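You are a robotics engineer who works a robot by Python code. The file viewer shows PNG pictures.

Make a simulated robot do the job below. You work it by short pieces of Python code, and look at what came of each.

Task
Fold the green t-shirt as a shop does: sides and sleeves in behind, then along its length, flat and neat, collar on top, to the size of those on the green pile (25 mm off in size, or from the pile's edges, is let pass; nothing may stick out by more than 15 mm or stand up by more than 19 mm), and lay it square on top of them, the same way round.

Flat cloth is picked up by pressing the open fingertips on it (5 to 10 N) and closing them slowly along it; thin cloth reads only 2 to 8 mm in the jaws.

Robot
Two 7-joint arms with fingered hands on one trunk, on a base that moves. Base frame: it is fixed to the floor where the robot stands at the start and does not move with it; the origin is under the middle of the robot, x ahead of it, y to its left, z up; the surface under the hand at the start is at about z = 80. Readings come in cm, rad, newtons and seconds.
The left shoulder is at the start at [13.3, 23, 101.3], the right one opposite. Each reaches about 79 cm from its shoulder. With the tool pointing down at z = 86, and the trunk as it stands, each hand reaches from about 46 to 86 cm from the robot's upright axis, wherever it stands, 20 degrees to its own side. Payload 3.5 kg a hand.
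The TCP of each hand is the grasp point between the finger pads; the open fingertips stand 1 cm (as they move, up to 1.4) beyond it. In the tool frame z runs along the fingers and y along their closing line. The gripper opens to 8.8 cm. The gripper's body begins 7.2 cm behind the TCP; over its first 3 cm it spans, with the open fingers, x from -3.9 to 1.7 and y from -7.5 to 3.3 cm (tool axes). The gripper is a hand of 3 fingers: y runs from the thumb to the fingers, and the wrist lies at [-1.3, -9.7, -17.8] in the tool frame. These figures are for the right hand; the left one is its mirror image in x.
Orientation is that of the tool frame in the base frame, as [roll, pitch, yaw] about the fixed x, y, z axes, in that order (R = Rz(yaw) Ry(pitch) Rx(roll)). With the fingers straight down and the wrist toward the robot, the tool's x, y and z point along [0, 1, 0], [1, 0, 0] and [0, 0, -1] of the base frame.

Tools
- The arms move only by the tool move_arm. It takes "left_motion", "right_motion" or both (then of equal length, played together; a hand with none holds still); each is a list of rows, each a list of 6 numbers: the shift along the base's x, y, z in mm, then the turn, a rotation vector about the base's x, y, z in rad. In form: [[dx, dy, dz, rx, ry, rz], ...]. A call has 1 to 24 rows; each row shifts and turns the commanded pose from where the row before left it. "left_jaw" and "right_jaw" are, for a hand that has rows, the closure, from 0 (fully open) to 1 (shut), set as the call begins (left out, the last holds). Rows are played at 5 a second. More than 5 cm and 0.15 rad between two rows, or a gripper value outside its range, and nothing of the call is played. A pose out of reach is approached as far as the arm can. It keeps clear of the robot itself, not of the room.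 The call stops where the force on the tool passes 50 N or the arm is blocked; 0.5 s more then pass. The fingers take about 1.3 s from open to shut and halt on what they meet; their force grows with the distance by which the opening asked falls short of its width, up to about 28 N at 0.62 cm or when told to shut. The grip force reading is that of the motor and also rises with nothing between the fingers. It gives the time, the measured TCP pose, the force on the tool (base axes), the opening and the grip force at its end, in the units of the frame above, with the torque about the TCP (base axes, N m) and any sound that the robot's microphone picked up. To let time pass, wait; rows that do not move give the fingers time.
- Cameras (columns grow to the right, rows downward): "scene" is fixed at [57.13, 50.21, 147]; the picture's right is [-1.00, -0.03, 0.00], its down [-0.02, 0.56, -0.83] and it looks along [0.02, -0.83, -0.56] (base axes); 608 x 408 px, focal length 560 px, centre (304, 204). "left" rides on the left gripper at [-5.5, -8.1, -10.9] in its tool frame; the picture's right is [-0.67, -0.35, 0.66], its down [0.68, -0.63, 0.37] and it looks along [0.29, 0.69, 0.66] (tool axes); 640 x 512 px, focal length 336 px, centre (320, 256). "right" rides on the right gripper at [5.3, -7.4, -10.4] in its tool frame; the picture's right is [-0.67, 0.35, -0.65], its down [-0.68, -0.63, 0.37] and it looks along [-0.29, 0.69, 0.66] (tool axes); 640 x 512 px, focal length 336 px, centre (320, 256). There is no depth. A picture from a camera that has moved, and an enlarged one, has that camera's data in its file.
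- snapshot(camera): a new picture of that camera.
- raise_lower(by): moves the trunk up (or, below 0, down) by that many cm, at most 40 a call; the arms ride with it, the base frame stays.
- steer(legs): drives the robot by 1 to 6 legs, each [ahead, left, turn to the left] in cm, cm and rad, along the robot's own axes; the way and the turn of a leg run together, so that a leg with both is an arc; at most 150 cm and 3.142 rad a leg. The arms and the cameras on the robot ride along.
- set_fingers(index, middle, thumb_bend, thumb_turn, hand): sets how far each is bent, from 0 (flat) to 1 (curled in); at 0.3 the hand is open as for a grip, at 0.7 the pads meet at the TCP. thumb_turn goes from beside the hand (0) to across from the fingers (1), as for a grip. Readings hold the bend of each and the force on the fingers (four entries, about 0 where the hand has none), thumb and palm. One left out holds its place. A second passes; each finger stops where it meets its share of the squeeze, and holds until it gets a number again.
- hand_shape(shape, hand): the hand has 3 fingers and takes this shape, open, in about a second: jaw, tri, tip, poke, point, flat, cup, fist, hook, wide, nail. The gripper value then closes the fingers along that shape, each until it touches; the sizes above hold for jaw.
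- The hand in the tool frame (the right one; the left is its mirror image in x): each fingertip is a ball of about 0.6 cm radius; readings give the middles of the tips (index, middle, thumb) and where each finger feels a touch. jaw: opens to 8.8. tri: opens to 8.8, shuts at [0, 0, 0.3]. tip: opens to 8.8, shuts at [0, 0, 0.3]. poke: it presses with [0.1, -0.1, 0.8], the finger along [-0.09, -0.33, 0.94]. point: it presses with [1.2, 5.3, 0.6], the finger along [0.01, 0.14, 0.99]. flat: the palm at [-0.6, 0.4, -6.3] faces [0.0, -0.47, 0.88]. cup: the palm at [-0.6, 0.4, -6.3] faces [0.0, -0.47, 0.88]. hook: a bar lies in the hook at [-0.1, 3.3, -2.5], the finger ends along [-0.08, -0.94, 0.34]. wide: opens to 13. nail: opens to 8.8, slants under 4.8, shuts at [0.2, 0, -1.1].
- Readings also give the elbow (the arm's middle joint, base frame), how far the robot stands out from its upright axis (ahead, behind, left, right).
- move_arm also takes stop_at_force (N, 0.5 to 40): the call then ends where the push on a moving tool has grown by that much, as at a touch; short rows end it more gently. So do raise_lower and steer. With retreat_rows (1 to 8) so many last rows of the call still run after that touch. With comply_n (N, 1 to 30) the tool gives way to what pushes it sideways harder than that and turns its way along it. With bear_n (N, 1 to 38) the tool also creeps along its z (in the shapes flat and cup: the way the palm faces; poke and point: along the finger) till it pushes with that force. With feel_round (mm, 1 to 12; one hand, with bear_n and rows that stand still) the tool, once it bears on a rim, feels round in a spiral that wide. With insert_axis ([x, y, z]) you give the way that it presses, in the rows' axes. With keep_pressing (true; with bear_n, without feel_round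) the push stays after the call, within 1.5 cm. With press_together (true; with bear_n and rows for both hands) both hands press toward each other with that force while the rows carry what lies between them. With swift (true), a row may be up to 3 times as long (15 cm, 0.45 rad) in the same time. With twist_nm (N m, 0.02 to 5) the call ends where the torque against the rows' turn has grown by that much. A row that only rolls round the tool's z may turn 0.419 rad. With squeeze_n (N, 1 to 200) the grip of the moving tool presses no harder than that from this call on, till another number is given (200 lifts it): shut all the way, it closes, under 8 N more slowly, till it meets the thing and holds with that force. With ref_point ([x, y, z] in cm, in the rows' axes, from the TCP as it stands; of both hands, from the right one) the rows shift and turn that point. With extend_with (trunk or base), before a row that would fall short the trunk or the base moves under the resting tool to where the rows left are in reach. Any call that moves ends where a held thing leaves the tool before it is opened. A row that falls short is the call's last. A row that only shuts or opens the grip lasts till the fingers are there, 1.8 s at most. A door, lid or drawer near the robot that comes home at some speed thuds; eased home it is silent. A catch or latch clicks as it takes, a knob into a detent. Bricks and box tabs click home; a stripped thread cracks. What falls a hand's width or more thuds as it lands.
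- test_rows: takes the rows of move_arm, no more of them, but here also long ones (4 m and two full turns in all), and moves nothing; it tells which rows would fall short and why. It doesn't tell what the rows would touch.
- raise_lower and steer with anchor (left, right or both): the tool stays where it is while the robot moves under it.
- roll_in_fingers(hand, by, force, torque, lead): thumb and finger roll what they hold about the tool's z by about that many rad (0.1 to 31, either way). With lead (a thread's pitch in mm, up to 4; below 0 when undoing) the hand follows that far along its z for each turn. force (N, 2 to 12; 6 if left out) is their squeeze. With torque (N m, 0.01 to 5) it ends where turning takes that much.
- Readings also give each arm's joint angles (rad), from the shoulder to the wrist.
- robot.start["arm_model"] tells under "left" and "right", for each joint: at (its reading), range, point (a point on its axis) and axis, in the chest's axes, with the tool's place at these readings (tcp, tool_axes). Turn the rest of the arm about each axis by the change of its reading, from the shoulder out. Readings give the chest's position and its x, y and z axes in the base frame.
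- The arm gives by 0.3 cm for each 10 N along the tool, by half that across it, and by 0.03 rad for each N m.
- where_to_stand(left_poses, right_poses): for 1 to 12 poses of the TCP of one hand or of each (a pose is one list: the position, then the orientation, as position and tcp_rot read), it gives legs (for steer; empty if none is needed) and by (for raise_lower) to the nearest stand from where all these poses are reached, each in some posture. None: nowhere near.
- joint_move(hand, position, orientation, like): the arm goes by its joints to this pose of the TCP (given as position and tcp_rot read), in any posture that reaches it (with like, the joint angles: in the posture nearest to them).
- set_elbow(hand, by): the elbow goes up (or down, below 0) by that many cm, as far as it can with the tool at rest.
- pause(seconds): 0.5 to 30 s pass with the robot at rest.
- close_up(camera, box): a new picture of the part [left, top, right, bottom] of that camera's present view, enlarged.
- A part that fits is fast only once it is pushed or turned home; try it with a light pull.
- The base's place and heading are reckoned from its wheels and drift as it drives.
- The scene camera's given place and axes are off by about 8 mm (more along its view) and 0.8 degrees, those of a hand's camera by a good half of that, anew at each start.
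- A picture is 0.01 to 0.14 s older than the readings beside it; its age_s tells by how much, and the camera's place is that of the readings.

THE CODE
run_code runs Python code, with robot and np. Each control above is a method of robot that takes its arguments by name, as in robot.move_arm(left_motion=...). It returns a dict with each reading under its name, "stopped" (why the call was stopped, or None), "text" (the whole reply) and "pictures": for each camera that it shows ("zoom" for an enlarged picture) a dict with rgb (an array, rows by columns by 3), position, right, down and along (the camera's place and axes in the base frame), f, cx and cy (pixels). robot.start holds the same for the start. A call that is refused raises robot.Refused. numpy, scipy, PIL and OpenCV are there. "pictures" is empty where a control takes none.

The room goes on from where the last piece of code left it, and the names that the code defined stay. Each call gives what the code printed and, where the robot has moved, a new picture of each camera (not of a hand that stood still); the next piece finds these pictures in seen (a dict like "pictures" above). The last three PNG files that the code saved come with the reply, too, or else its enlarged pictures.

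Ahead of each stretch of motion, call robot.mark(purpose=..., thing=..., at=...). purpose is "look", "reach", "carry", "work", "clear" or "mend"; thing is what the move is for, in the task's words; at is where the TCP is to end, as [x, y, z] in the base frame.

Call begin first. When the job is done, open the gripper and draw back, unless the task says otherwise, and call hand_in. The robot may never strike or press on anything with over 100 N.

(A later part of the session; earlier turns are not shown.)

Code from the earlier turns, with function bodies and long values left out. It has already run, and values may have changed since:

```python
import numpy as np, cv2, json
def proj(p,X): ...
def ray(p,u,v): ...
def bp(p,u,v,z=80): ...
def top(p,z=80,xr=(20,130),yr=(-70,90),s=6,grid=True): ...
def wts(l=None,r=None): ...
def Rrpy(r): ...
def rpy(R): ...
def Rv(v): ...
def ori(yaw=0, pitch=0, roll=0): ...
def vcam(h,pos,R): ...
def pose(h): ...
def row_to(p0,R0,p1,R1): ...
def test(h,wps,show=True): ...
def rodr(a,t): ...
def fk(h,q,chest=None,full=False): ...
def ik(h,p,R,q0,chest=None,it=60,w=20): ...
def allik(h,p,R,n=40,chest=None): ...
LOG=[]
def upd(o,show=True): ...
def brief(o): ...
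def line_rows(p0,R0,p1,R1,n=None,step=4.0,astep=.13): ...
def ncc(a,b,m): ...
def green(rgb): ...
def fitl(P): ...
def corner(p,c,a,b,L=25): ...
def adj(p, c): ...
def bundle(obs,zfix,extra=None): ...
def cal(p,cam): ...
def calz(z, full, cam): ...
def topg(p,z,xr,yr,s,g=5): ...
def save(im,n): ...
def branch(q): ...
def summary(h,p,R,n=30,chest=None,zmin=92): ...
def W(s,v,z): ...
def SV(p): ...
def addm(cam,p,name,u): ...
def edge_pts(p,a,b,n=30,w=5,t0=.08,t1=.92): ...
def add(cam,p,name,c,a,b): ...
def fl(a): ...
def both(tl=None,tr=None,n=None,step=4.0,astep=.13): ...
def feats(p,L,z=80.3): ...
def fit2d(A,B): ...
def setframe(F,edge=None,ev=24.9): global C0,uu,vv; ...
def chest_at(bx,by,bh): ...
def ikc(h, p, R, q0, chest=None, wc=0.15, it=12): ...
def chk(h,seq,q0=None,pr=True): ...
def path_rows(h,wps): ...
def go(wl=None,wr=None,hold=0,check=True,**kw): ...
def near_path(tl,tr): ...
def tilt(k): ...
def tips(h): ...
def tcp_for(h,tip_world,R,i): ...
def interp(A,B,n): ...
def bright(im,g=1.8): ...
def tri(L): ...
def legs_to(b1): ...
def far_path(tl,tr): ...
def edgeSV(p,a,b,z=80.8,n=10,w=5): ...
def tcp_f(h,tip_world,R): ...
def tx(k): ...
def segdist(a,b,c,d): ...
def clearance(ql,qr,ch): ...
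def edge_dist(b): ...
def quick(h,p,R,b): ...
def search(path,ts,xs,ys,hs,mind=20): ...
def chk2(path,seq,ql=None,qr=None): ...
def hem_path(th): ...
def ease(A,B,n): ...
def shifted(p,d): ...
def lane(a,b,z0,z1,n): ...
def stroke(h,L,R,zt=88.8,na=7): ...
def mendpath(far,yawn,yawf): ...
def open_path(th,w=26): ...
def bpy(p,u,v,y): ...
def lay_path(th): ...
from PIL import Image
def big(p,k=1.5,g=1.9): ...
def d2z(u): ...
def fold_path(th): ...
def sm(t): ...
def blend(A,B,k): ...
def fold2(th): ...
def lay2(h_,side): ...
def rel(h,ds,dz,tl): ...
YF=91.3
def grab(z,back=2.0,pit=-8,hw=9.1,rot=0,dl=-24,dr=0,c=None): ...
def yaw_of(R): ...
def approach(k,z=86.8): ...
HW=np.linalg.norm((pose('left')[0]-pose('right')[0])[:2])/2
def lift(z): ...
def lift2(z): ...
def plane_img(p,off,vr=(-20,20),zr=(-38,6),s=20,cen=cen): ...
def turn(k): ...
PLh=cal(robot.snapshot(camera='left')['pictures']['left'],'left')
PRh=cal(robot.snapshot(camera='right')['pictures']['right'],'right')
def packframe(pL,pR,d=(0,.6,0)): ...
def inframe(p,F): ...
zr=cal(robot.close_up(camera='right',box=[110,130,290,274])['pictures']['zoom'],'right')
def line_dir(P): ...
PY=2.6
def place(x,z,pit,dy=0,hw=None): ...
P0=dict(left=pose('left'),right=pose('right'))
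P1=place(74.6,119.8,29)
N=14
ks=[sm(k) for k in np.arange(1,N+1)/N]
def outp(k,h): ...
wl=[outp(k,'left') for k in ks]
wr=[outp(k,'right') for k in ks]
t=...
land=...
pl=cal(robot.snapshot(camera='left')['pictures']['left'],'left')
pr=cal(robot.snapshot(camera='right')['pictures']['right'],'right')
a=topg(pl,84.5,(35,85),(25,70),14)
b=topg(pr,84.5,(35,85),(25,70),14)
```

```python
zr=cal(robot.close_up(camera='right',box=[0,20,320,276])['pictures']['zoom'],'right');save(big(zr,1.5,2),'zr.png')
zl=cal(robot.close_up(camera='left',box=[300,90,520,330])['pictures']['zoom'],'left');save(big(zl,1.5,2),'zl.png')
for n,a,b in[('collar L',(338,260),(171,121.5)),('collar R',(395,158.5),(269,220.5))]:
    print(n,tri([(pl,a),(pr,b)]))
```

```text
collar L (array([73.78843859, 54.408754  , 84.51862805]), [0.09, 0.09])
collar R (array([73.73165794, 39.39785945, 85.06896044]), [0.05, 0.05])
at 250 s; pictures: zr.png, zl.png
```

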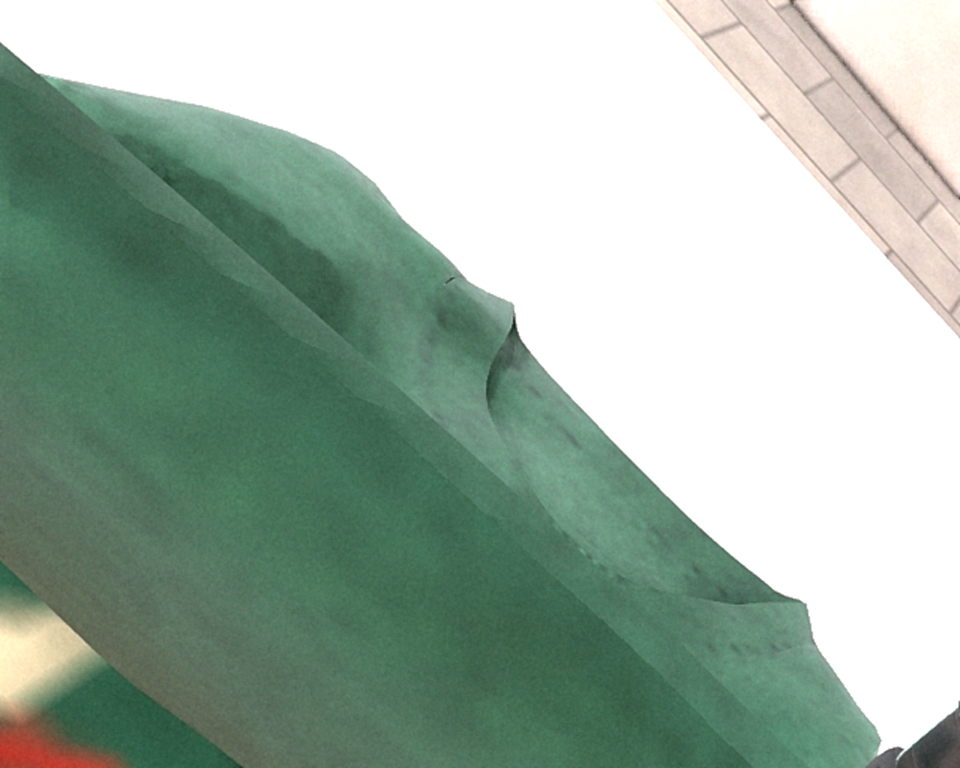

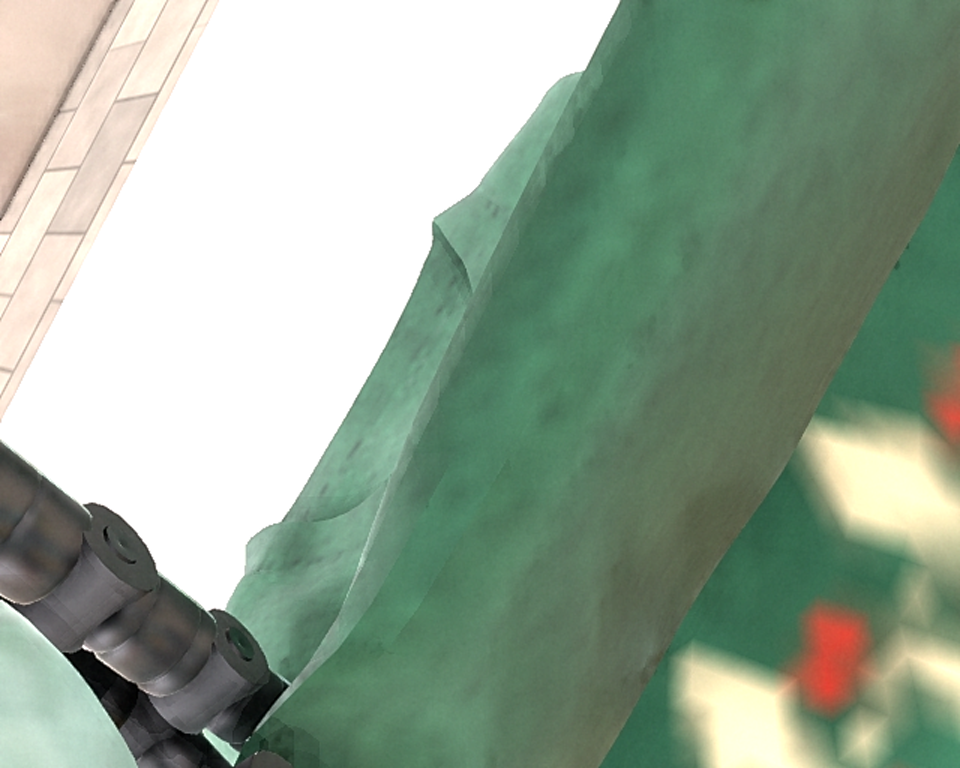

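```python
land=[(49.0,102.1,5),(47.6,101.6,6),(46.5,100.6,7),(45.6,99.2,8),(44.8,97.6,8),(44.0,96,8)]
o=go(wl=[place(*a,dy=.2)['left'] for a in land],wr=[place(*a,dy=.2)['right'] for a in land],hold=1)
pl=cal(robot.snapshot(camera='left')['pictures']['left'],'left');pr=cal(robot.snapshot(camera='right')['pictures']['right'],'right')
a=topg(pl,85,(35,85),(25,70),14);b=topg(pr,85,(35,85),(25,70),14);save(bright(np.hstack([a,b]),1.6),'t1.png');print(pl['position'],pr['position'])
zr=cal(robot.close_up(camera='right',box=[0,20,320,276])['pictures']['zoom'],'right');save(big(zr,1.5,2),'zr.png')
```

```text
t 251.9 stopped None base [-3.03, 46.12, 0.041]
  left [43.58, 56.0, 96.02] [3.012, -0.05, 1.237] F [0.0, -4.1, -0.5] gap 0.0 grip 17.9 q [1.443, 1.016, -1.196, 2.262, 1.243, -1.571, 1.726]
  right [44.4, 37.41, 96.06] [3.002, 0.0, 1.613] F [0.4, 3.1, 0.0] gap 0.0 grip 18.1 q [1.559, 1.03, -1.332, 2.293, 1.333, -1.813, 2.239]
[ 32.66308274  53.38782057 105.62063174] [ 35.89611568  42.29591964 104.93617595]
at 252 s; pictures: scene, right, left, t1.png, zr.png
```

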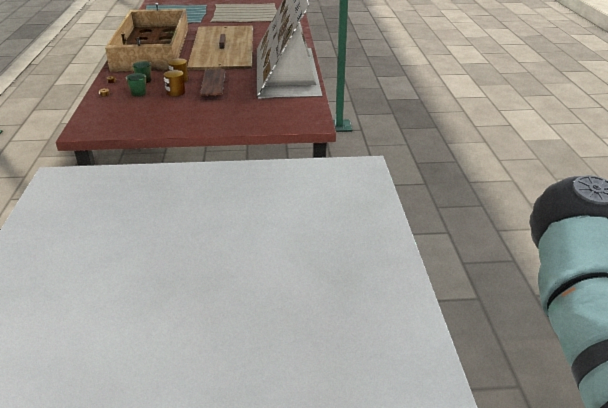

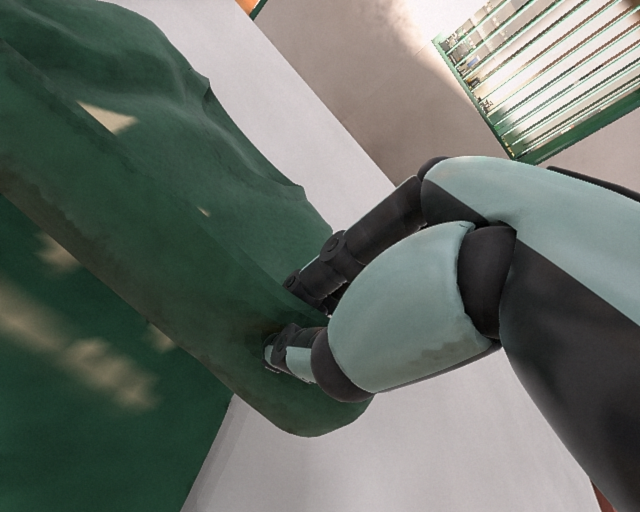

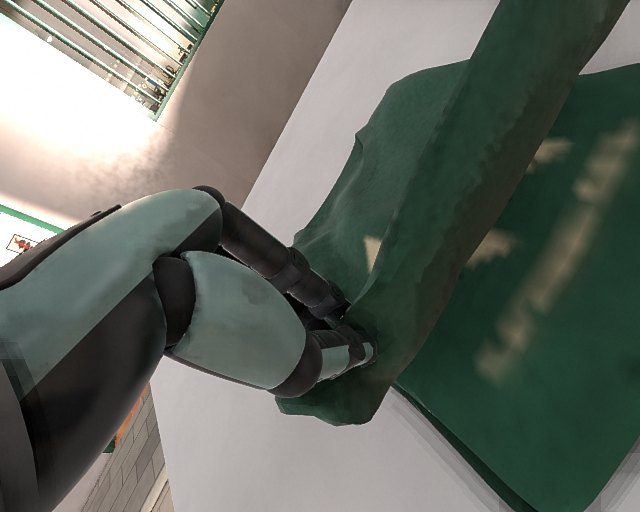

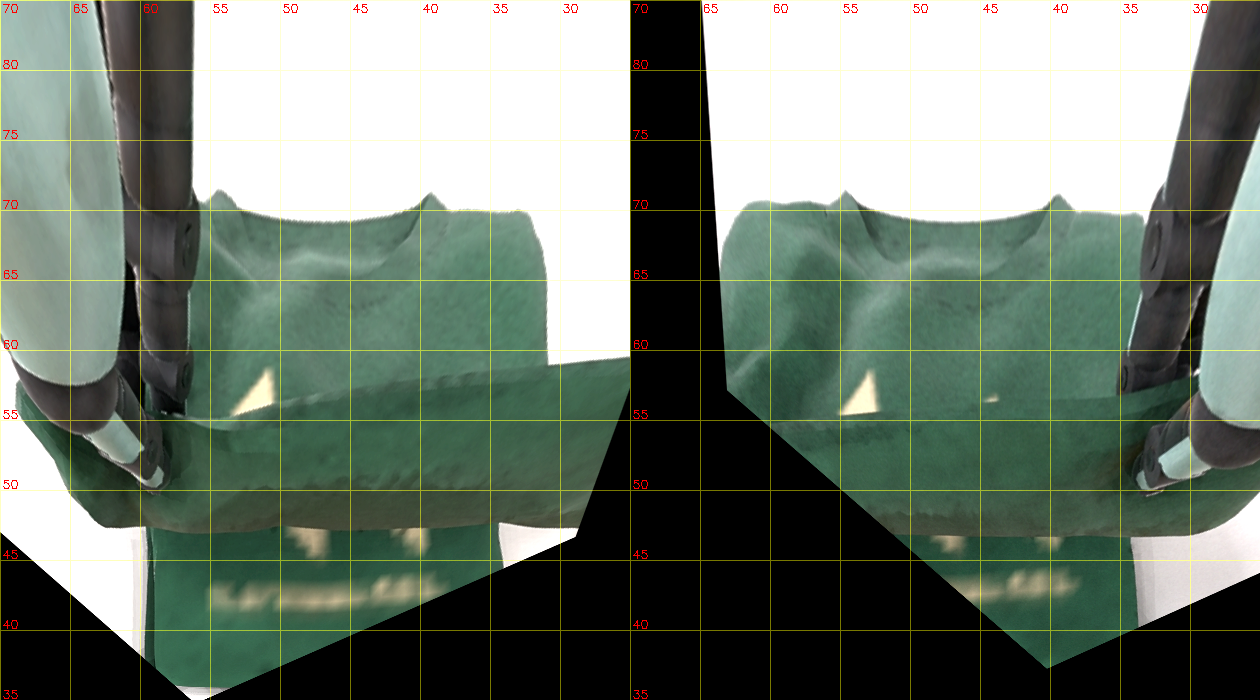

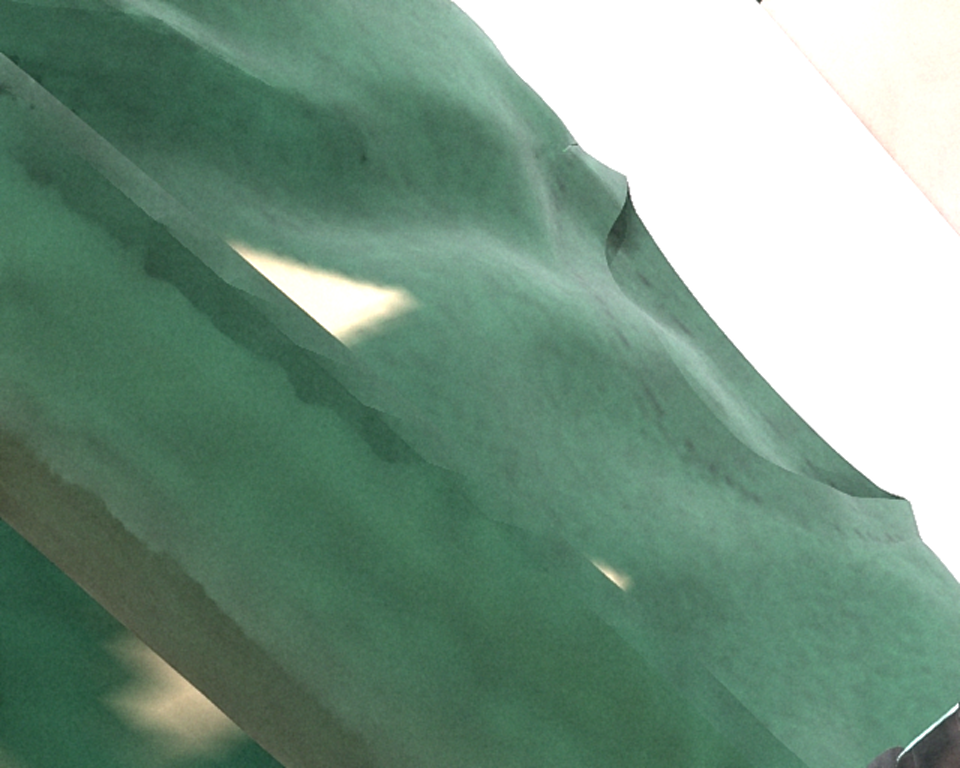

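```python
land=[(43.0,94.6,11),(42.0,93.2,14),(41.0,91.7,17),(40.1,90.2,20),(39.3,88.8,23),(38.6,87.5,26),(38.1,86.5,29),(37.8,85.8,31),(37.7,85.4,32)]
o=go(wl=[place(*a,dy=.2)['left'] for a in land],wr=[place(*a,dy=.2)['right'] for a in land],hold=1)
pl=cal(robot.snapshot(camera='left')['pictures']['left'],'left');pr=cal(robot.snapshot(camera='right')['pictures']['right'],'right')
print(pl['position'],pr['position'],tips('left').round(1),tips('right').round(1))
save(np.hstack([bright(pl['rgb'],1.8),bright(pr['rgb'],1.8)]),'b.png')
```

```text
t 254.1 stopped None base [-3.03, 46.12, 0.041]
  left [37.2, 55.79, 85.78] [2.607, -0.205, 1.29] F [1.9, -5.2, 8.1] gap 0.0 grip 17.7 q [1.04, 0.848, -1.534, 2.416, 0.279, -1.901, 2.044]
  right [38.02, 37.17, 85.82] [2.576, 0.003, 1.618] F [0.5, 3.6, 10.7] gap 0.0 grip 18.3 q [1.072, 0.826, -1.599, 2.416, 0.496, -2.285, 2.609]
[23.40778686 52.94587306 89.85131528] [26.24986043 42.1046571  90.3077559 ] [[37.3 55.3 85.4]
 [37.5 56.7 85.6]
 [36.1 55.8 84.8]] [[38.1 37.6 85.6]
 [38.6 36.5 85.6]
 [37.1 36.8 84.9]]
at 254 s; pictures: scene, right, left, b.png
```

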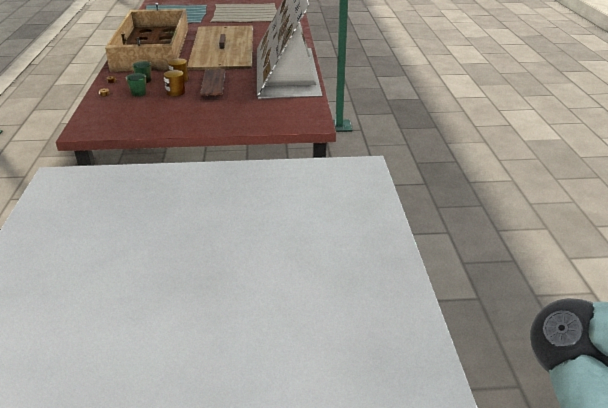

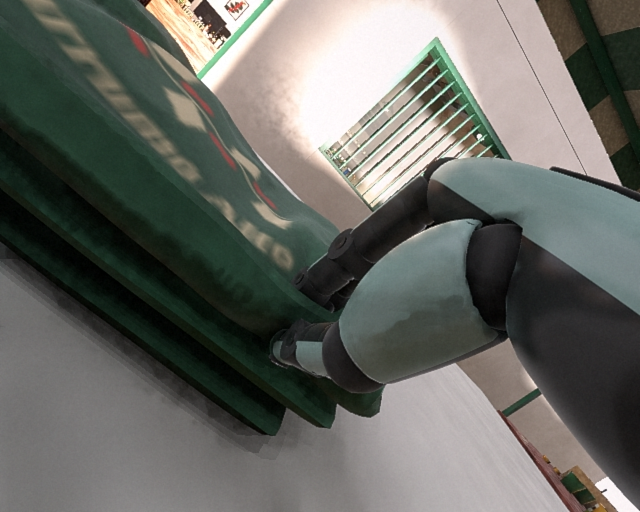

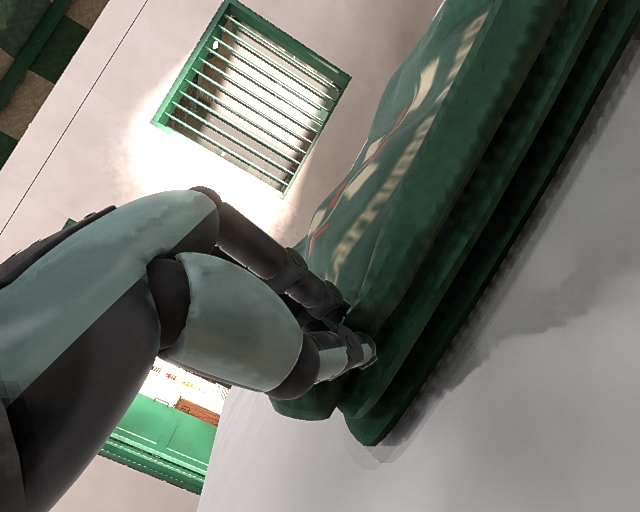

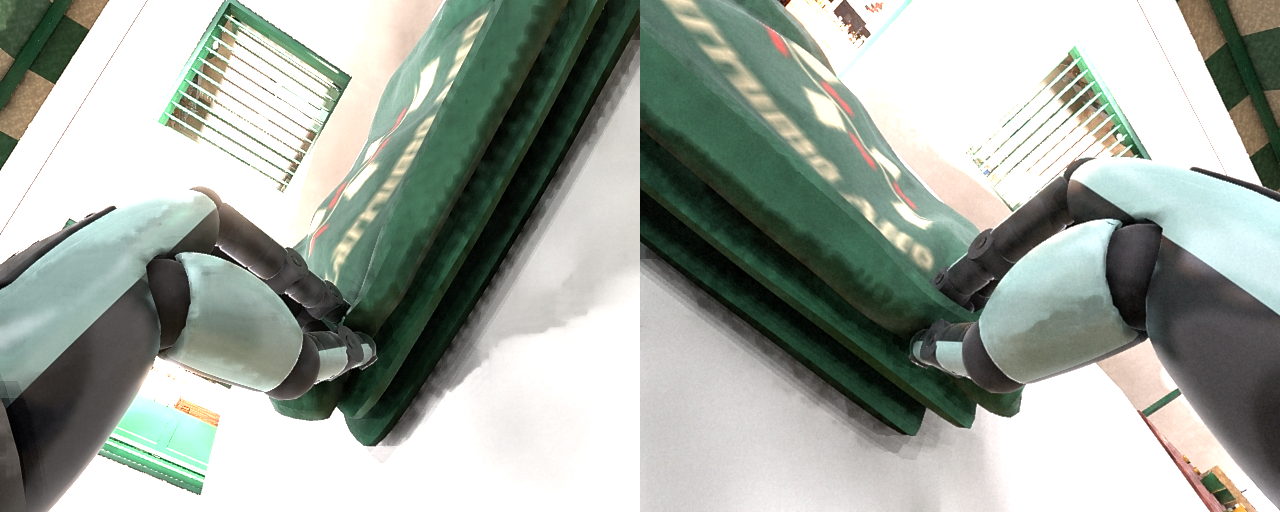

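```python
robot.mark(purpose='clear',thing='folded green t-shirt on the pile',at=fl(place(41,99,0)['left'][0]))
rel_=[(38.2,86.5,32),(38.6,87.1,32),(38.4,87.3,31),(37.6,87.5,28.5),(36.6,87.9,25),(35.7,88.8,20),(35.5,90.6,15),(36.5,93.5,10),(38.5,96.5,5),(41,99,0)]
o=go(wl=[place(*a,dy=.2)['left'] for a in rel_],wr=[place(*a,dy=.2)['right'] for a in rel_],left_jaw=.68,right_jaw=.68)
pl=cal(robot.snapshot(camera='left')['pictures']['left'],'left');pr=cal(robot.snapshot(camera='right')['pictures']['right'],'right')
a=topg(pl,86,(30,80),(25,70),14);b=topg(pr,86,(30,80),(25,70),14);save(bright(np.hstack([a,b]),1.6),'t1.png');print(pl['position'],pr['position'])
V1=(pl,pr)
```

```text
right hand would fall short: row 8, 9, 10 (row 8: the arm would meet the robot's body; short by 3.1 cm and 0.087 rad; another posture of the arm reaches the last pose; with extend_with the robot looks for a place from which the rows are in reach)
left fingertips at the last pose, as now bent (base frame): [[40.5, 55.4, 98.3], [40.7, 56.8, 98.3], [39.2, 56.0, 98.3]]
right fingertips at the last pose, as now bent (base frame): [[41.5, 37.6, 98.2], [41.9, 36.6, 98.0], [40.2, 36.8, 98.3]]
Traceback (most recent call last):
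  File "code145", line 3, in <module>
    o=go(wl=[place(*a,dy=.2)['left'] for a in rel_],wr=[place(*a,dy=.2)['right'] for a in rel_],left_jaw=.68,right_jaw=.68)
  File "code28", line 14, in go
    if 'fall short' in t: print(t);raise RuntimeError('reach')
                                   ^^^^^^^^^^^^^^^^^^^^^^^^^^^
RuntimeError: reach
at 254 s; pictures: scene
```

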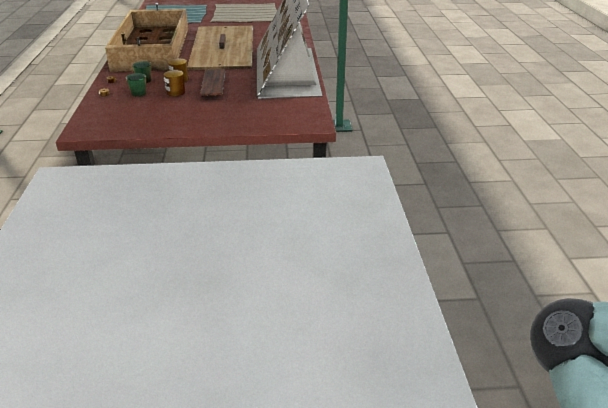

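```python
rel_=[(38.2,86.5,32),(38.6,87.1,32),(38.4,87.3,31),(37.6,87.5,28.5),(36.6,87.9,24),(36.0,88.9,19),(36.6,90.8,13),(38.6,93.3,7),(41.2,96,2),(43.5,98.5,0)]
wl=[place(*a,dy=.2)['left'] for a in rel_]
wr=[(place(*a,dy=.2)['right'][0]-np.array([0,.25*max(0,i-4),0]),Rv([0,0,np.radians(3.5*max(0,i-3))])@place(*a,dy=.2)['right'][1]) for i,a in enumerate(rel_)]
o=go(wl=wl,wr=wr,left_jaw=.68,right_jaw=.68)
pl=cal(robot.snapshot(camera='left')['pictures']['left'],'left');pr=cal(robot.snapshot(camera='right')['pictures']['right'],'right')
a=topg(pl,86,(30,80),(25,70),14);b=topg(pr,86,(30,80),(25,70),14);save(bright(np.hstack([a,b]),1.6),'t1.png');print(pl['position'],pr['position'])
V1=(pl,pr)
```

```text
right hand would fall short: row 7, 8, 9, 10 (row 7: the arm would meet the robot's body; short by 1.4 cm and 0.087 rad; another posture of the arm reaches the last pose; with extend_with the robot looks for a place from which the rows are in reach)
left fingertips at the last pose, as now bent (base frame): [[43.0, 55.5, 97.8], [43.2, 56.9, 97.8], [41.7, 56.1, 97.8]]
right fingertips at the last pose, as now bent (base frame): [[43.8, 36.5, 97.7], [44.6, 35.6, 97.5], [42.9, 35.2, 97.8]]
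Traceback (most recent call last):
  File "code146", line 4, in <module>
    o=go(wl=wl,wr=wr,left_jaw=.68,right_jaw=.68)
  File "code28", line 14, in go
    if 'fall short' in t: print(t);raise RuntimeError('reach')
                                   ^^^^^^^^^^^^^^^^^^^^^^^^^^^
RuntimeError: reach
at 254 s; pictures: scene
```

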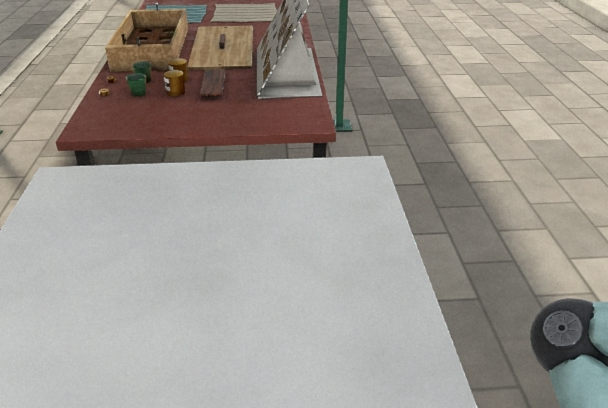

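```python
base_=[(38.2,86.5,32),(38.6,87.1,32),(38.4,87.3,31),(37.6,87.5,29.5),(36.6,87.9,27),(36.0,88.9,24),(36.6,90.8,20),(38.6,93.3,15),(41.2,96,8),(43.5,98.5,2)]
def mk(rel_,dyaw,dy):
    return [(place(*a,dy=.2)['right'][0]-np.array([0,dy*max(0,i-4),0]),Rv([0,0,np.radians(dyaw*max(0,i-2))])@place(*a,dy=.2)['right'][1]) for i,a in enumerate(rel_)]
for nm,r_ in(('A',rel_),('B',base_)):
  for dyaw,dy in[(0,0),(-2,0),(-2,.4),(0,.5)]:
    t=robot.test_rows(right_motion=path_rows('right',mk(r_,dyaw,dy)))['text'];print(nm,dyaw,dy,t.split('\n')[0][:110])
```

```text
A 0 0 every row is in reach
A -2 0 every row is in reach
A -2 0.4 every row is in reach
A 0 0.5 right hand would fall short: row 9, 10 (row 9: the arm would meet the robot's body; short by 0.9 cm and 0.017 
B 0 0 right hand would fall short: row 10 (row 10: the arm would meet the robot's body; short by 1.9 cm and 0.052 ra
B -2 0 every row is in reach
B -2 0.4 right hand would fall short: row 10 (row 10: the arm would meet the robot's body; short by 2.0 cm and 0.07 rad
B 0 0.5 right hand would fall short: row 7, 8, 9, 10 (row 7: the arm would meet the robot's body; short by 0.9 cm and
at 254 s; pictures: scene
```

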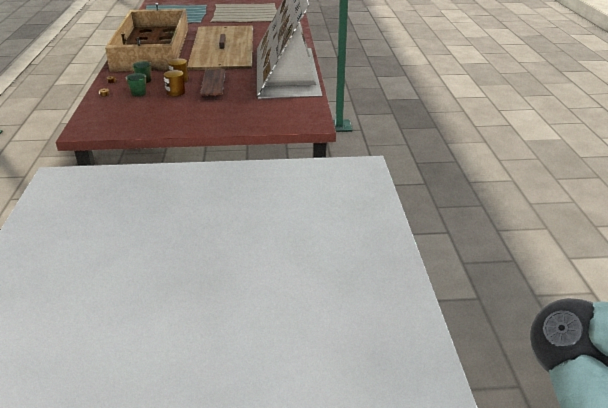

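```python
o=go(wl=[place(*a,dy=.2)['left'] for a in rel_],wr=mk(rel_,-1.5,0),left_jaw=.68,right_jaw=.68)
pl=cal(robot.snapshot(camera='left')['pictures']['left'],'left');pr=cal(robot.snapshot(camera='right')['pictures']['right'],'right')
a=topg(pl,86,(30,80),(25,70),14);b=topg(pr,86,(30,80),(25,70),14);save(bright(np.hstack([a,b]),1.6),'t1.png');print(pl['position'],pr['position'])
V1=(pl,pr)
```

```text
t 257.4 stopped None base [-3.03, 46.12, 0.041]
  left [43.15, 55.98, 98.1] [-3.129, 0.0, 1.227] F [0.8, -0.6, -0.1] gap 2.85 grip 0.1 q [1.26, 0.881, -0.829, 2.171, 1.562, -1.88, 1.616]
  right [44.05, 37.23, 98.02] [-3.136, 0.003, 1.436] F [-0.2, 0.7, 0.8] gap 3.02 grip 0.1 q [1.307, 0.831, -0.883, 2.183, 1.778, -2.428, 2.456]
[ 33.65812453  53.36835912 109.26963622] [ 37.8528267   43.40773505 108.02058219]
at 257 s; pictures: scene, right, left, t1.png
```

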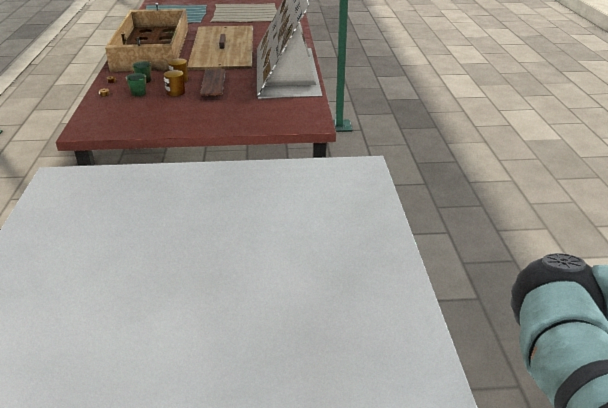

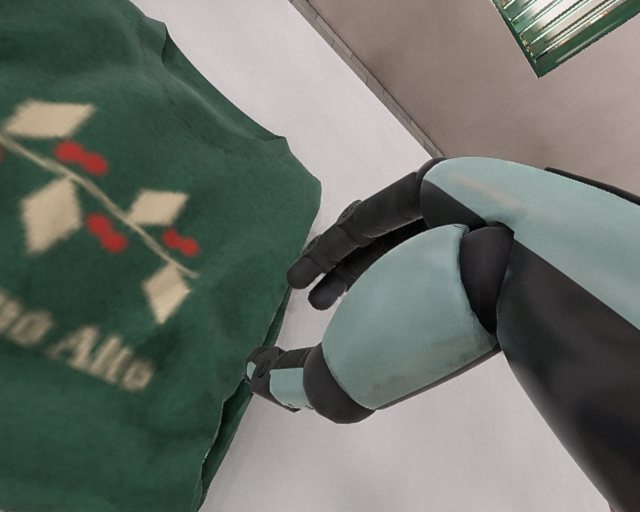

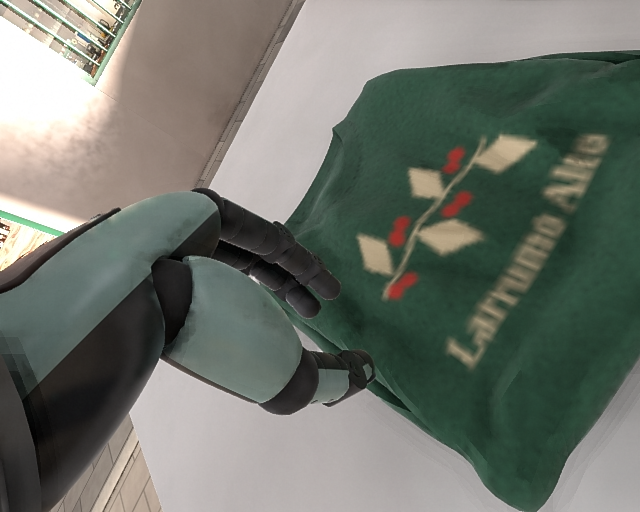

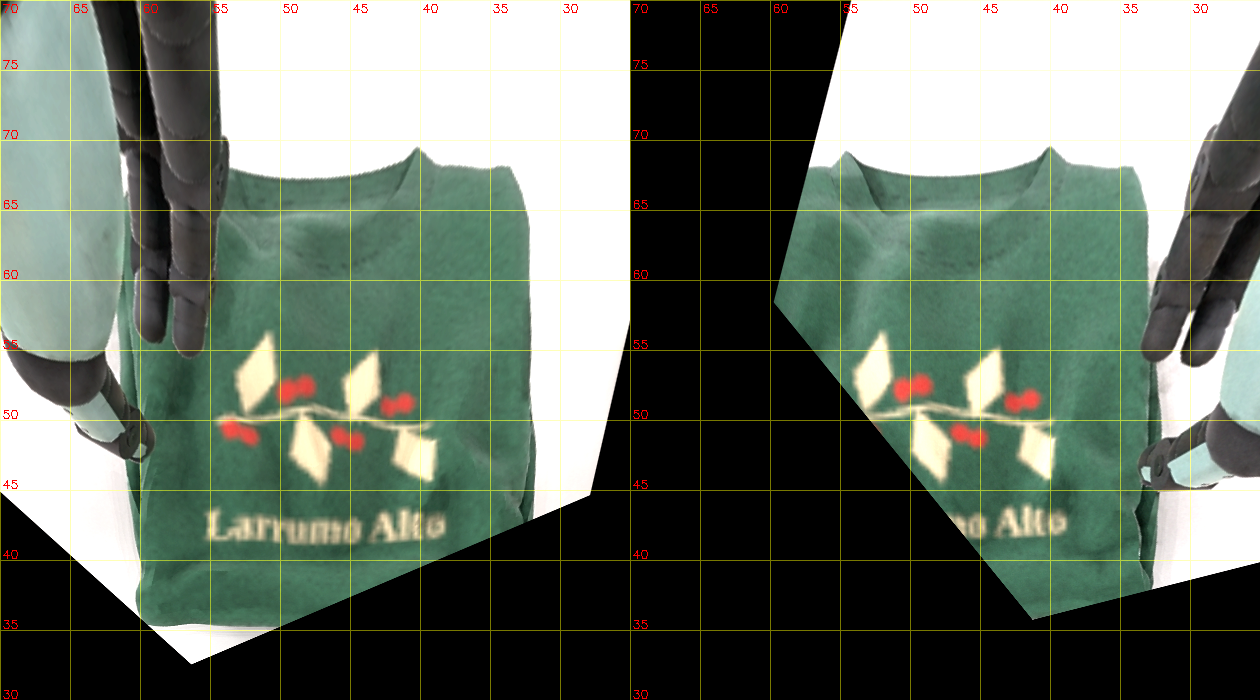

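```python
from scipy.ndimage import gaussian_filter,uniform_filter,median_filter
def hires(cam,boxes,n=2):
    out=[]
    for b in boxes:
        zs_=[robot.close_up(camera=cam,box=b)['pictures']['zoom'] for _ in range(n)]
        z=dict(zs_[0]);z['rgb']=np.mean([q['rgb'].astype(np.float32) for q in zs_],0);out.append(cal(z,cam))
    return out
def warp(p,z,xr,yr,s):
    xs=np.arange(xr[1],xr[0],-1/s);ys=np.arange(yr[1],yr[0],-1/s);Y,X=np.meshgrid(ys,xs)
    uv,d=proj(p,np.stack([X,Y,np.zeros_like(X)+z],-1));uv[d<1]=-10
    g=p['rgb'].astype(np.float32);g=g[...,1] if g.ndim==3 else g
    return cv2.remap(np.log(g+8),uv[...,0].astype(np.float32),uv[...,1].astype(np.float32),cv2.INTER_LINEAR,borderValue=np.nan)
def mosaic(ps_,z,xr,yr,s):
    W_=[warp(p,z,xr,yr,s) for p in ps_];out=W_[0].copy()
    for w in W_[1:]: out=np.where(np.isnan(out),w,out)
    return out
def sweep(A,B,xr=(33,74),yr=(30,65),s=10,zs=np.arange(83,91.01,.2),win=22):
    C=[]
    for z in zs:
        f=[]
        for P in(A,B):
            w=mosaic(P,z,xr,yr,s);m=~np.isnan(w);w=np.where(m,w,np.nanmean(w));b=gaussian_filter(w,1.2)-gaussian_filter(w,6);f.append((b,m))
        (a,ma),(b,mb)=f
        c=uniform_filter(a*b,win)/np.sqrt(uniform_filter(a*a,win)*uniform_filter(b*b,win)+1e-12);c[~(ma&mb)]=-1;C.append(c)
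    C=np.array(C);C=gaussian_filter(C,(0.7,3,3));return zs[C.argmax(0)],C.max(0)
HL=hires('left',[[320,40,640,296],[320,256,640,512],[230,40,550,296]]);HR=hires('right',[[0,0,320,256],[0,256,320,512],[20,130,340,386]])
Z,Cc=sweep(HL,HR)
def showZ(Z,Cc,xr=(33,74),yr=(30,65),s=10,th=.5,k=2):
    im=cv2.applyColorMap(np.clip((Z-84)/6*255,0,255).astype(np.uint8),cv2.COLORMAP_JET)[...,::-1].copy();im[Cc<th]=90
    im=cv2.resize(im,None,fx=k,fy=k,interpolation=cv2.INTER_NEAREST)
    for x in range(35,xr[1],3):
        for y in range(32,yr[1],3):
            r=int((xr[1]-x)*s);c=int((yr[1]-y)*s)
            if r<Z.shape[0] and c<Z.shape[1] and Cc[r,c]>th: cv2.putText(im,'%.1f'%Z[r,c],(c*k-14,r*k+4),0,.4,(0,0,0),1)
    for x in range(35,xr[1],5): cv2.putText(im,str(x),(2,int((xr[1]-x)*s*k)),0,.45,(255,255,255),1)
    for y in range(35,yr[1],5): cv2.putText(im,str(y),(int((yr[1]-y)*s*k)-8,12),0,.45,(255,255,255),1)
    return im
save(showZ(Z,Cc),'z.png')
save(np.hstack([big(HL[0],1.1,1.9),big(HL[1],1.1,1.9)]),'zl.png');save(np.hstack([big(HR[0],1.1,1.9),big(HR[1],1.1,1.9)]),'zr.png')
```

```text
at 257 s; pictures: z.png, zl.png, zr.png
```

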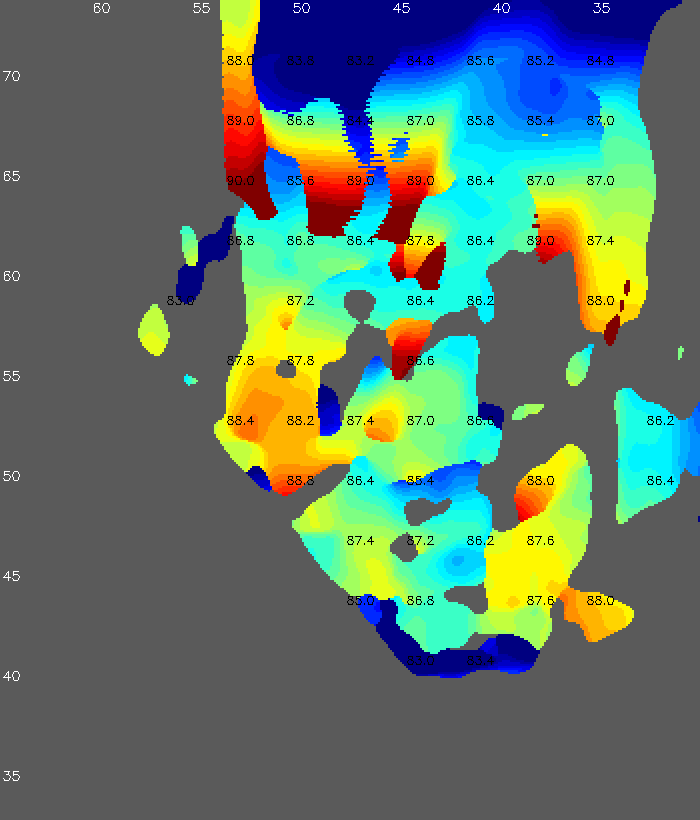

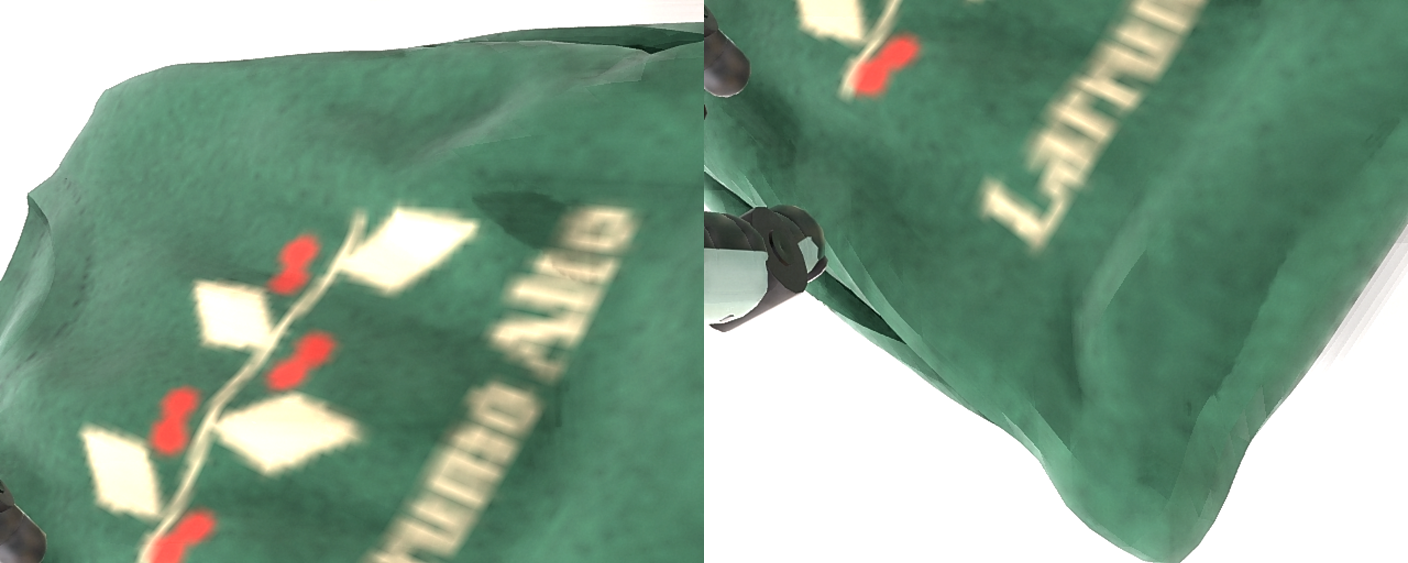

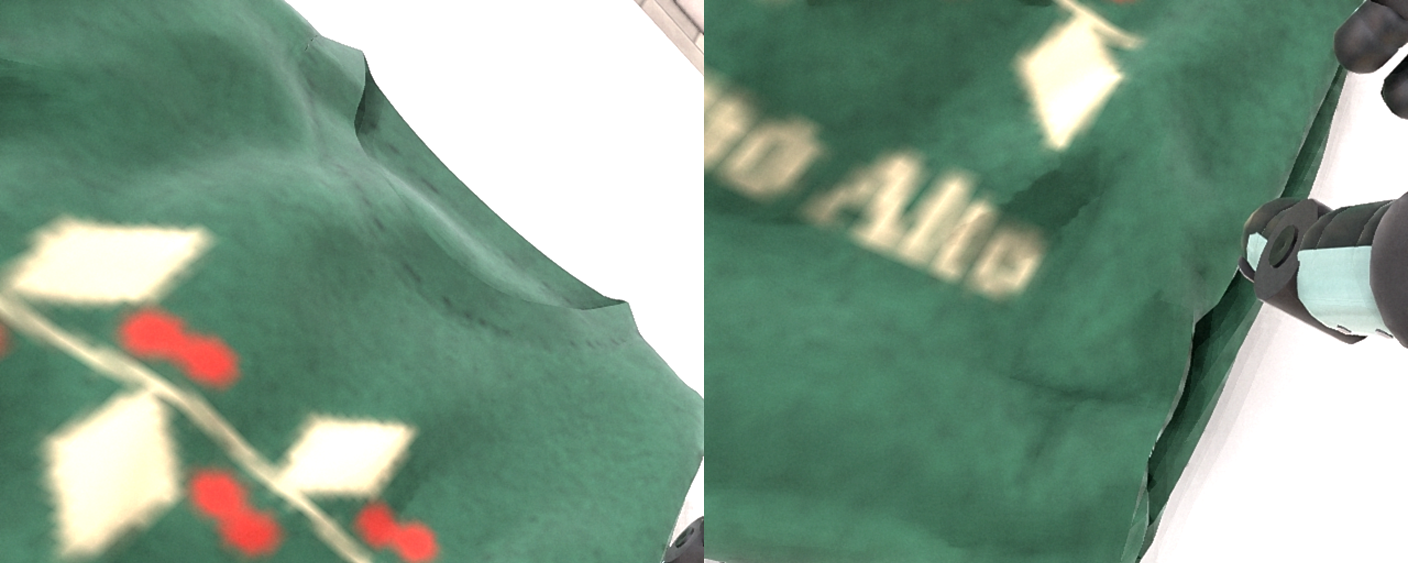

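```python
bb=np.array(Image.open('b.png'))
oo=[o_ for o_ in LOG if abs(o_.get('time_s',0)-254.1)<.15][-1]
def cam_from(h,o_,img):
    R=Rrpy(o_[h+'_tcp_rot']);p=np.array(o_[h+'_position'])
    ref=V1[0] if h=='left' else V1[1];p1,R1=pose(h)
    q=dict(ref);D=R@R1.T
    q['position']=p+D@(np.array(ref['position'])-p1)
    for k in('right','down','along'):q[k]=D@np.array(ref[k])
    q['rgb']=img;return q
LL=cam_from('left',oo,bb[:,:640]);RR=cam_from('right',oo,bb[:,640:]);print(LL['position'],RR['position'])
def vplane(p,axis,val,ar,zr=(79,94),s=22,g=1.0):
    # upright picture on the plane x=val (axis 0; columns = y falling) or y=val (axis 1; columns = x from ar[0] to ar[1])
    n=int(abs(ar[1]-ar[0])*s);A,Zz=np.meshgrid(np.linspace(ar[0],ar[1],n),np.arange(zr[1],zr[0],-1/s))
    X=np.stack([np.full_like(A,val),A,Zz] if axis==0 else [A,np.full_like(A,val),Zz],-1)
    uv,d=proj(p,X);uv[d<1]=-10
    im=bright(cv2.remap(np.ascontiguousarray(p['rgb']).astype(np.uint8),uv[...,0].astype(np.float32),uv[...,1].astype(np.float32),cv2.INTER_LINEAR),g);ov=im.copy()
    ticks=[a for a in range(0,120,5) if min(ar)<a<max(ar)]
    for a in ticks: c=int(abs(a-ar[0])*s);cv2.line(ov,(c,0),(c,im.shape[0]),(255,255,0),1)
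    for z in range(80,zr[1],2): r=int((zr[1]-z)*s);cv2.line(ov,(0,r),(im.shape[1],r),(255,255,0),1)
    im=(im*.65+ov*.35).astype(np.uint8)
    for a in ticks: cv2.putText(im,str(a),(int(abs(a-ar[0])*s)+2,12),0,.45,(255,0,0),1)
    for z in range(80,zr[1],2): cv2.putText(im,str(z),(2,int((zr[1]-z)*s)-2),0,.45,(255,0,0),1)
    return im
save(np.vstack([vplane(LL,0,55,(75,20)),vplane(RR,0,55,(75,20))]),'v.png')
save(np.vstack([vplane(LL,0,36.5,(66,28),s=28),vplane(RR,0,37,(66,28),s=28)]),'v2.png')
```

```text
[23.1689492  52.93837836 89.86350448] [26.50402288 41.90466923 90.46178732]
at 257 s; pictures: v.png, v2.png
```

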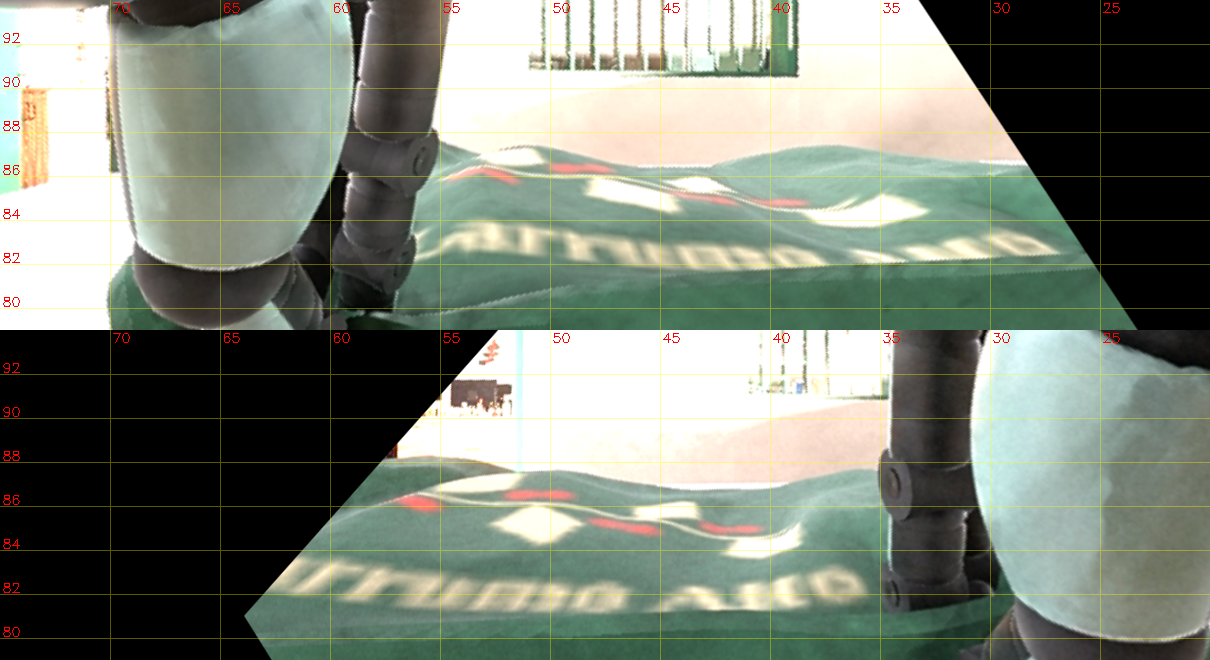

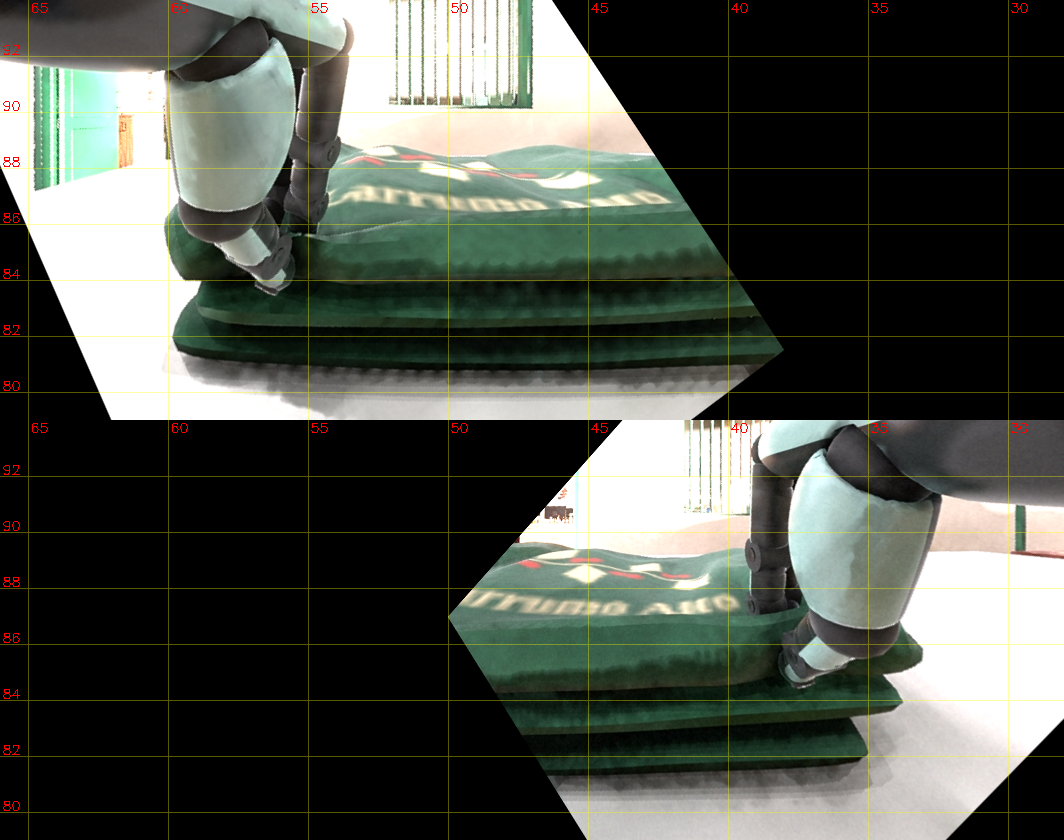

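```python
robot.mark(purpose='reach',thing='folded green t-shirt: its two sides',at=[57,63.5,95])
HL0,HR0=HL,HR
TL=(np.array([57,63.5,95.]),ori(-22));TR=(np.array([57,29.5,95.]),ori(15))
n=6
wl=interp(pose('left'),TL,n);wr=interp(pose('right'),TR,n)
wr=[(p_,blend(pose('right'),TR,max(0,(i-1)/4))[1]) for i,(p_,R_) in enumerate(wr)]
o=go(wl=wl,wr=wr,left_jaw=.45,right_jaw=.45)
pl=cal(robot.snapshot(camera='left')['pictures']['left'],'left');pr=cal(robot.snapshot(camera='right')['pictures']['right'],'right')
a=topg(pl,86,(30,80),(25,70),14);b=topg(pr,86,(30,80),(25,70),14);save(bright(np.hstack([a,b]),1.6),'t1.png');print(pl['position'],pr['position'])
V2=(pl,pr)
```

```text
t 259.3 stopped None base [-3.03, 46.12, 0.041]
  left [56.95, 63.51, 94.93] [-3.14, 0.0, 1.19] F [1.3, -1.0, -1.0] gap 4.71 grip 0.0 q [1.161, 0.817, -0.682, 1.613, 1.433, -1.546, 0.89]
  right [57.0, 29.53, 95.0] [-3.14, -0.005, 1.831] F [1.2, 0.4, -0.2] gap 4.73 grip 0.1 q [1.018, 0.799, -0.489, 1.714, 1.363, -1.759, 1.082]
[ 47.21347241  61.2305982  106.00940256] [ 49.04179607  32.77473294 104.90196813]
at 259 s; pictures: scene, right, left, t1.png
```

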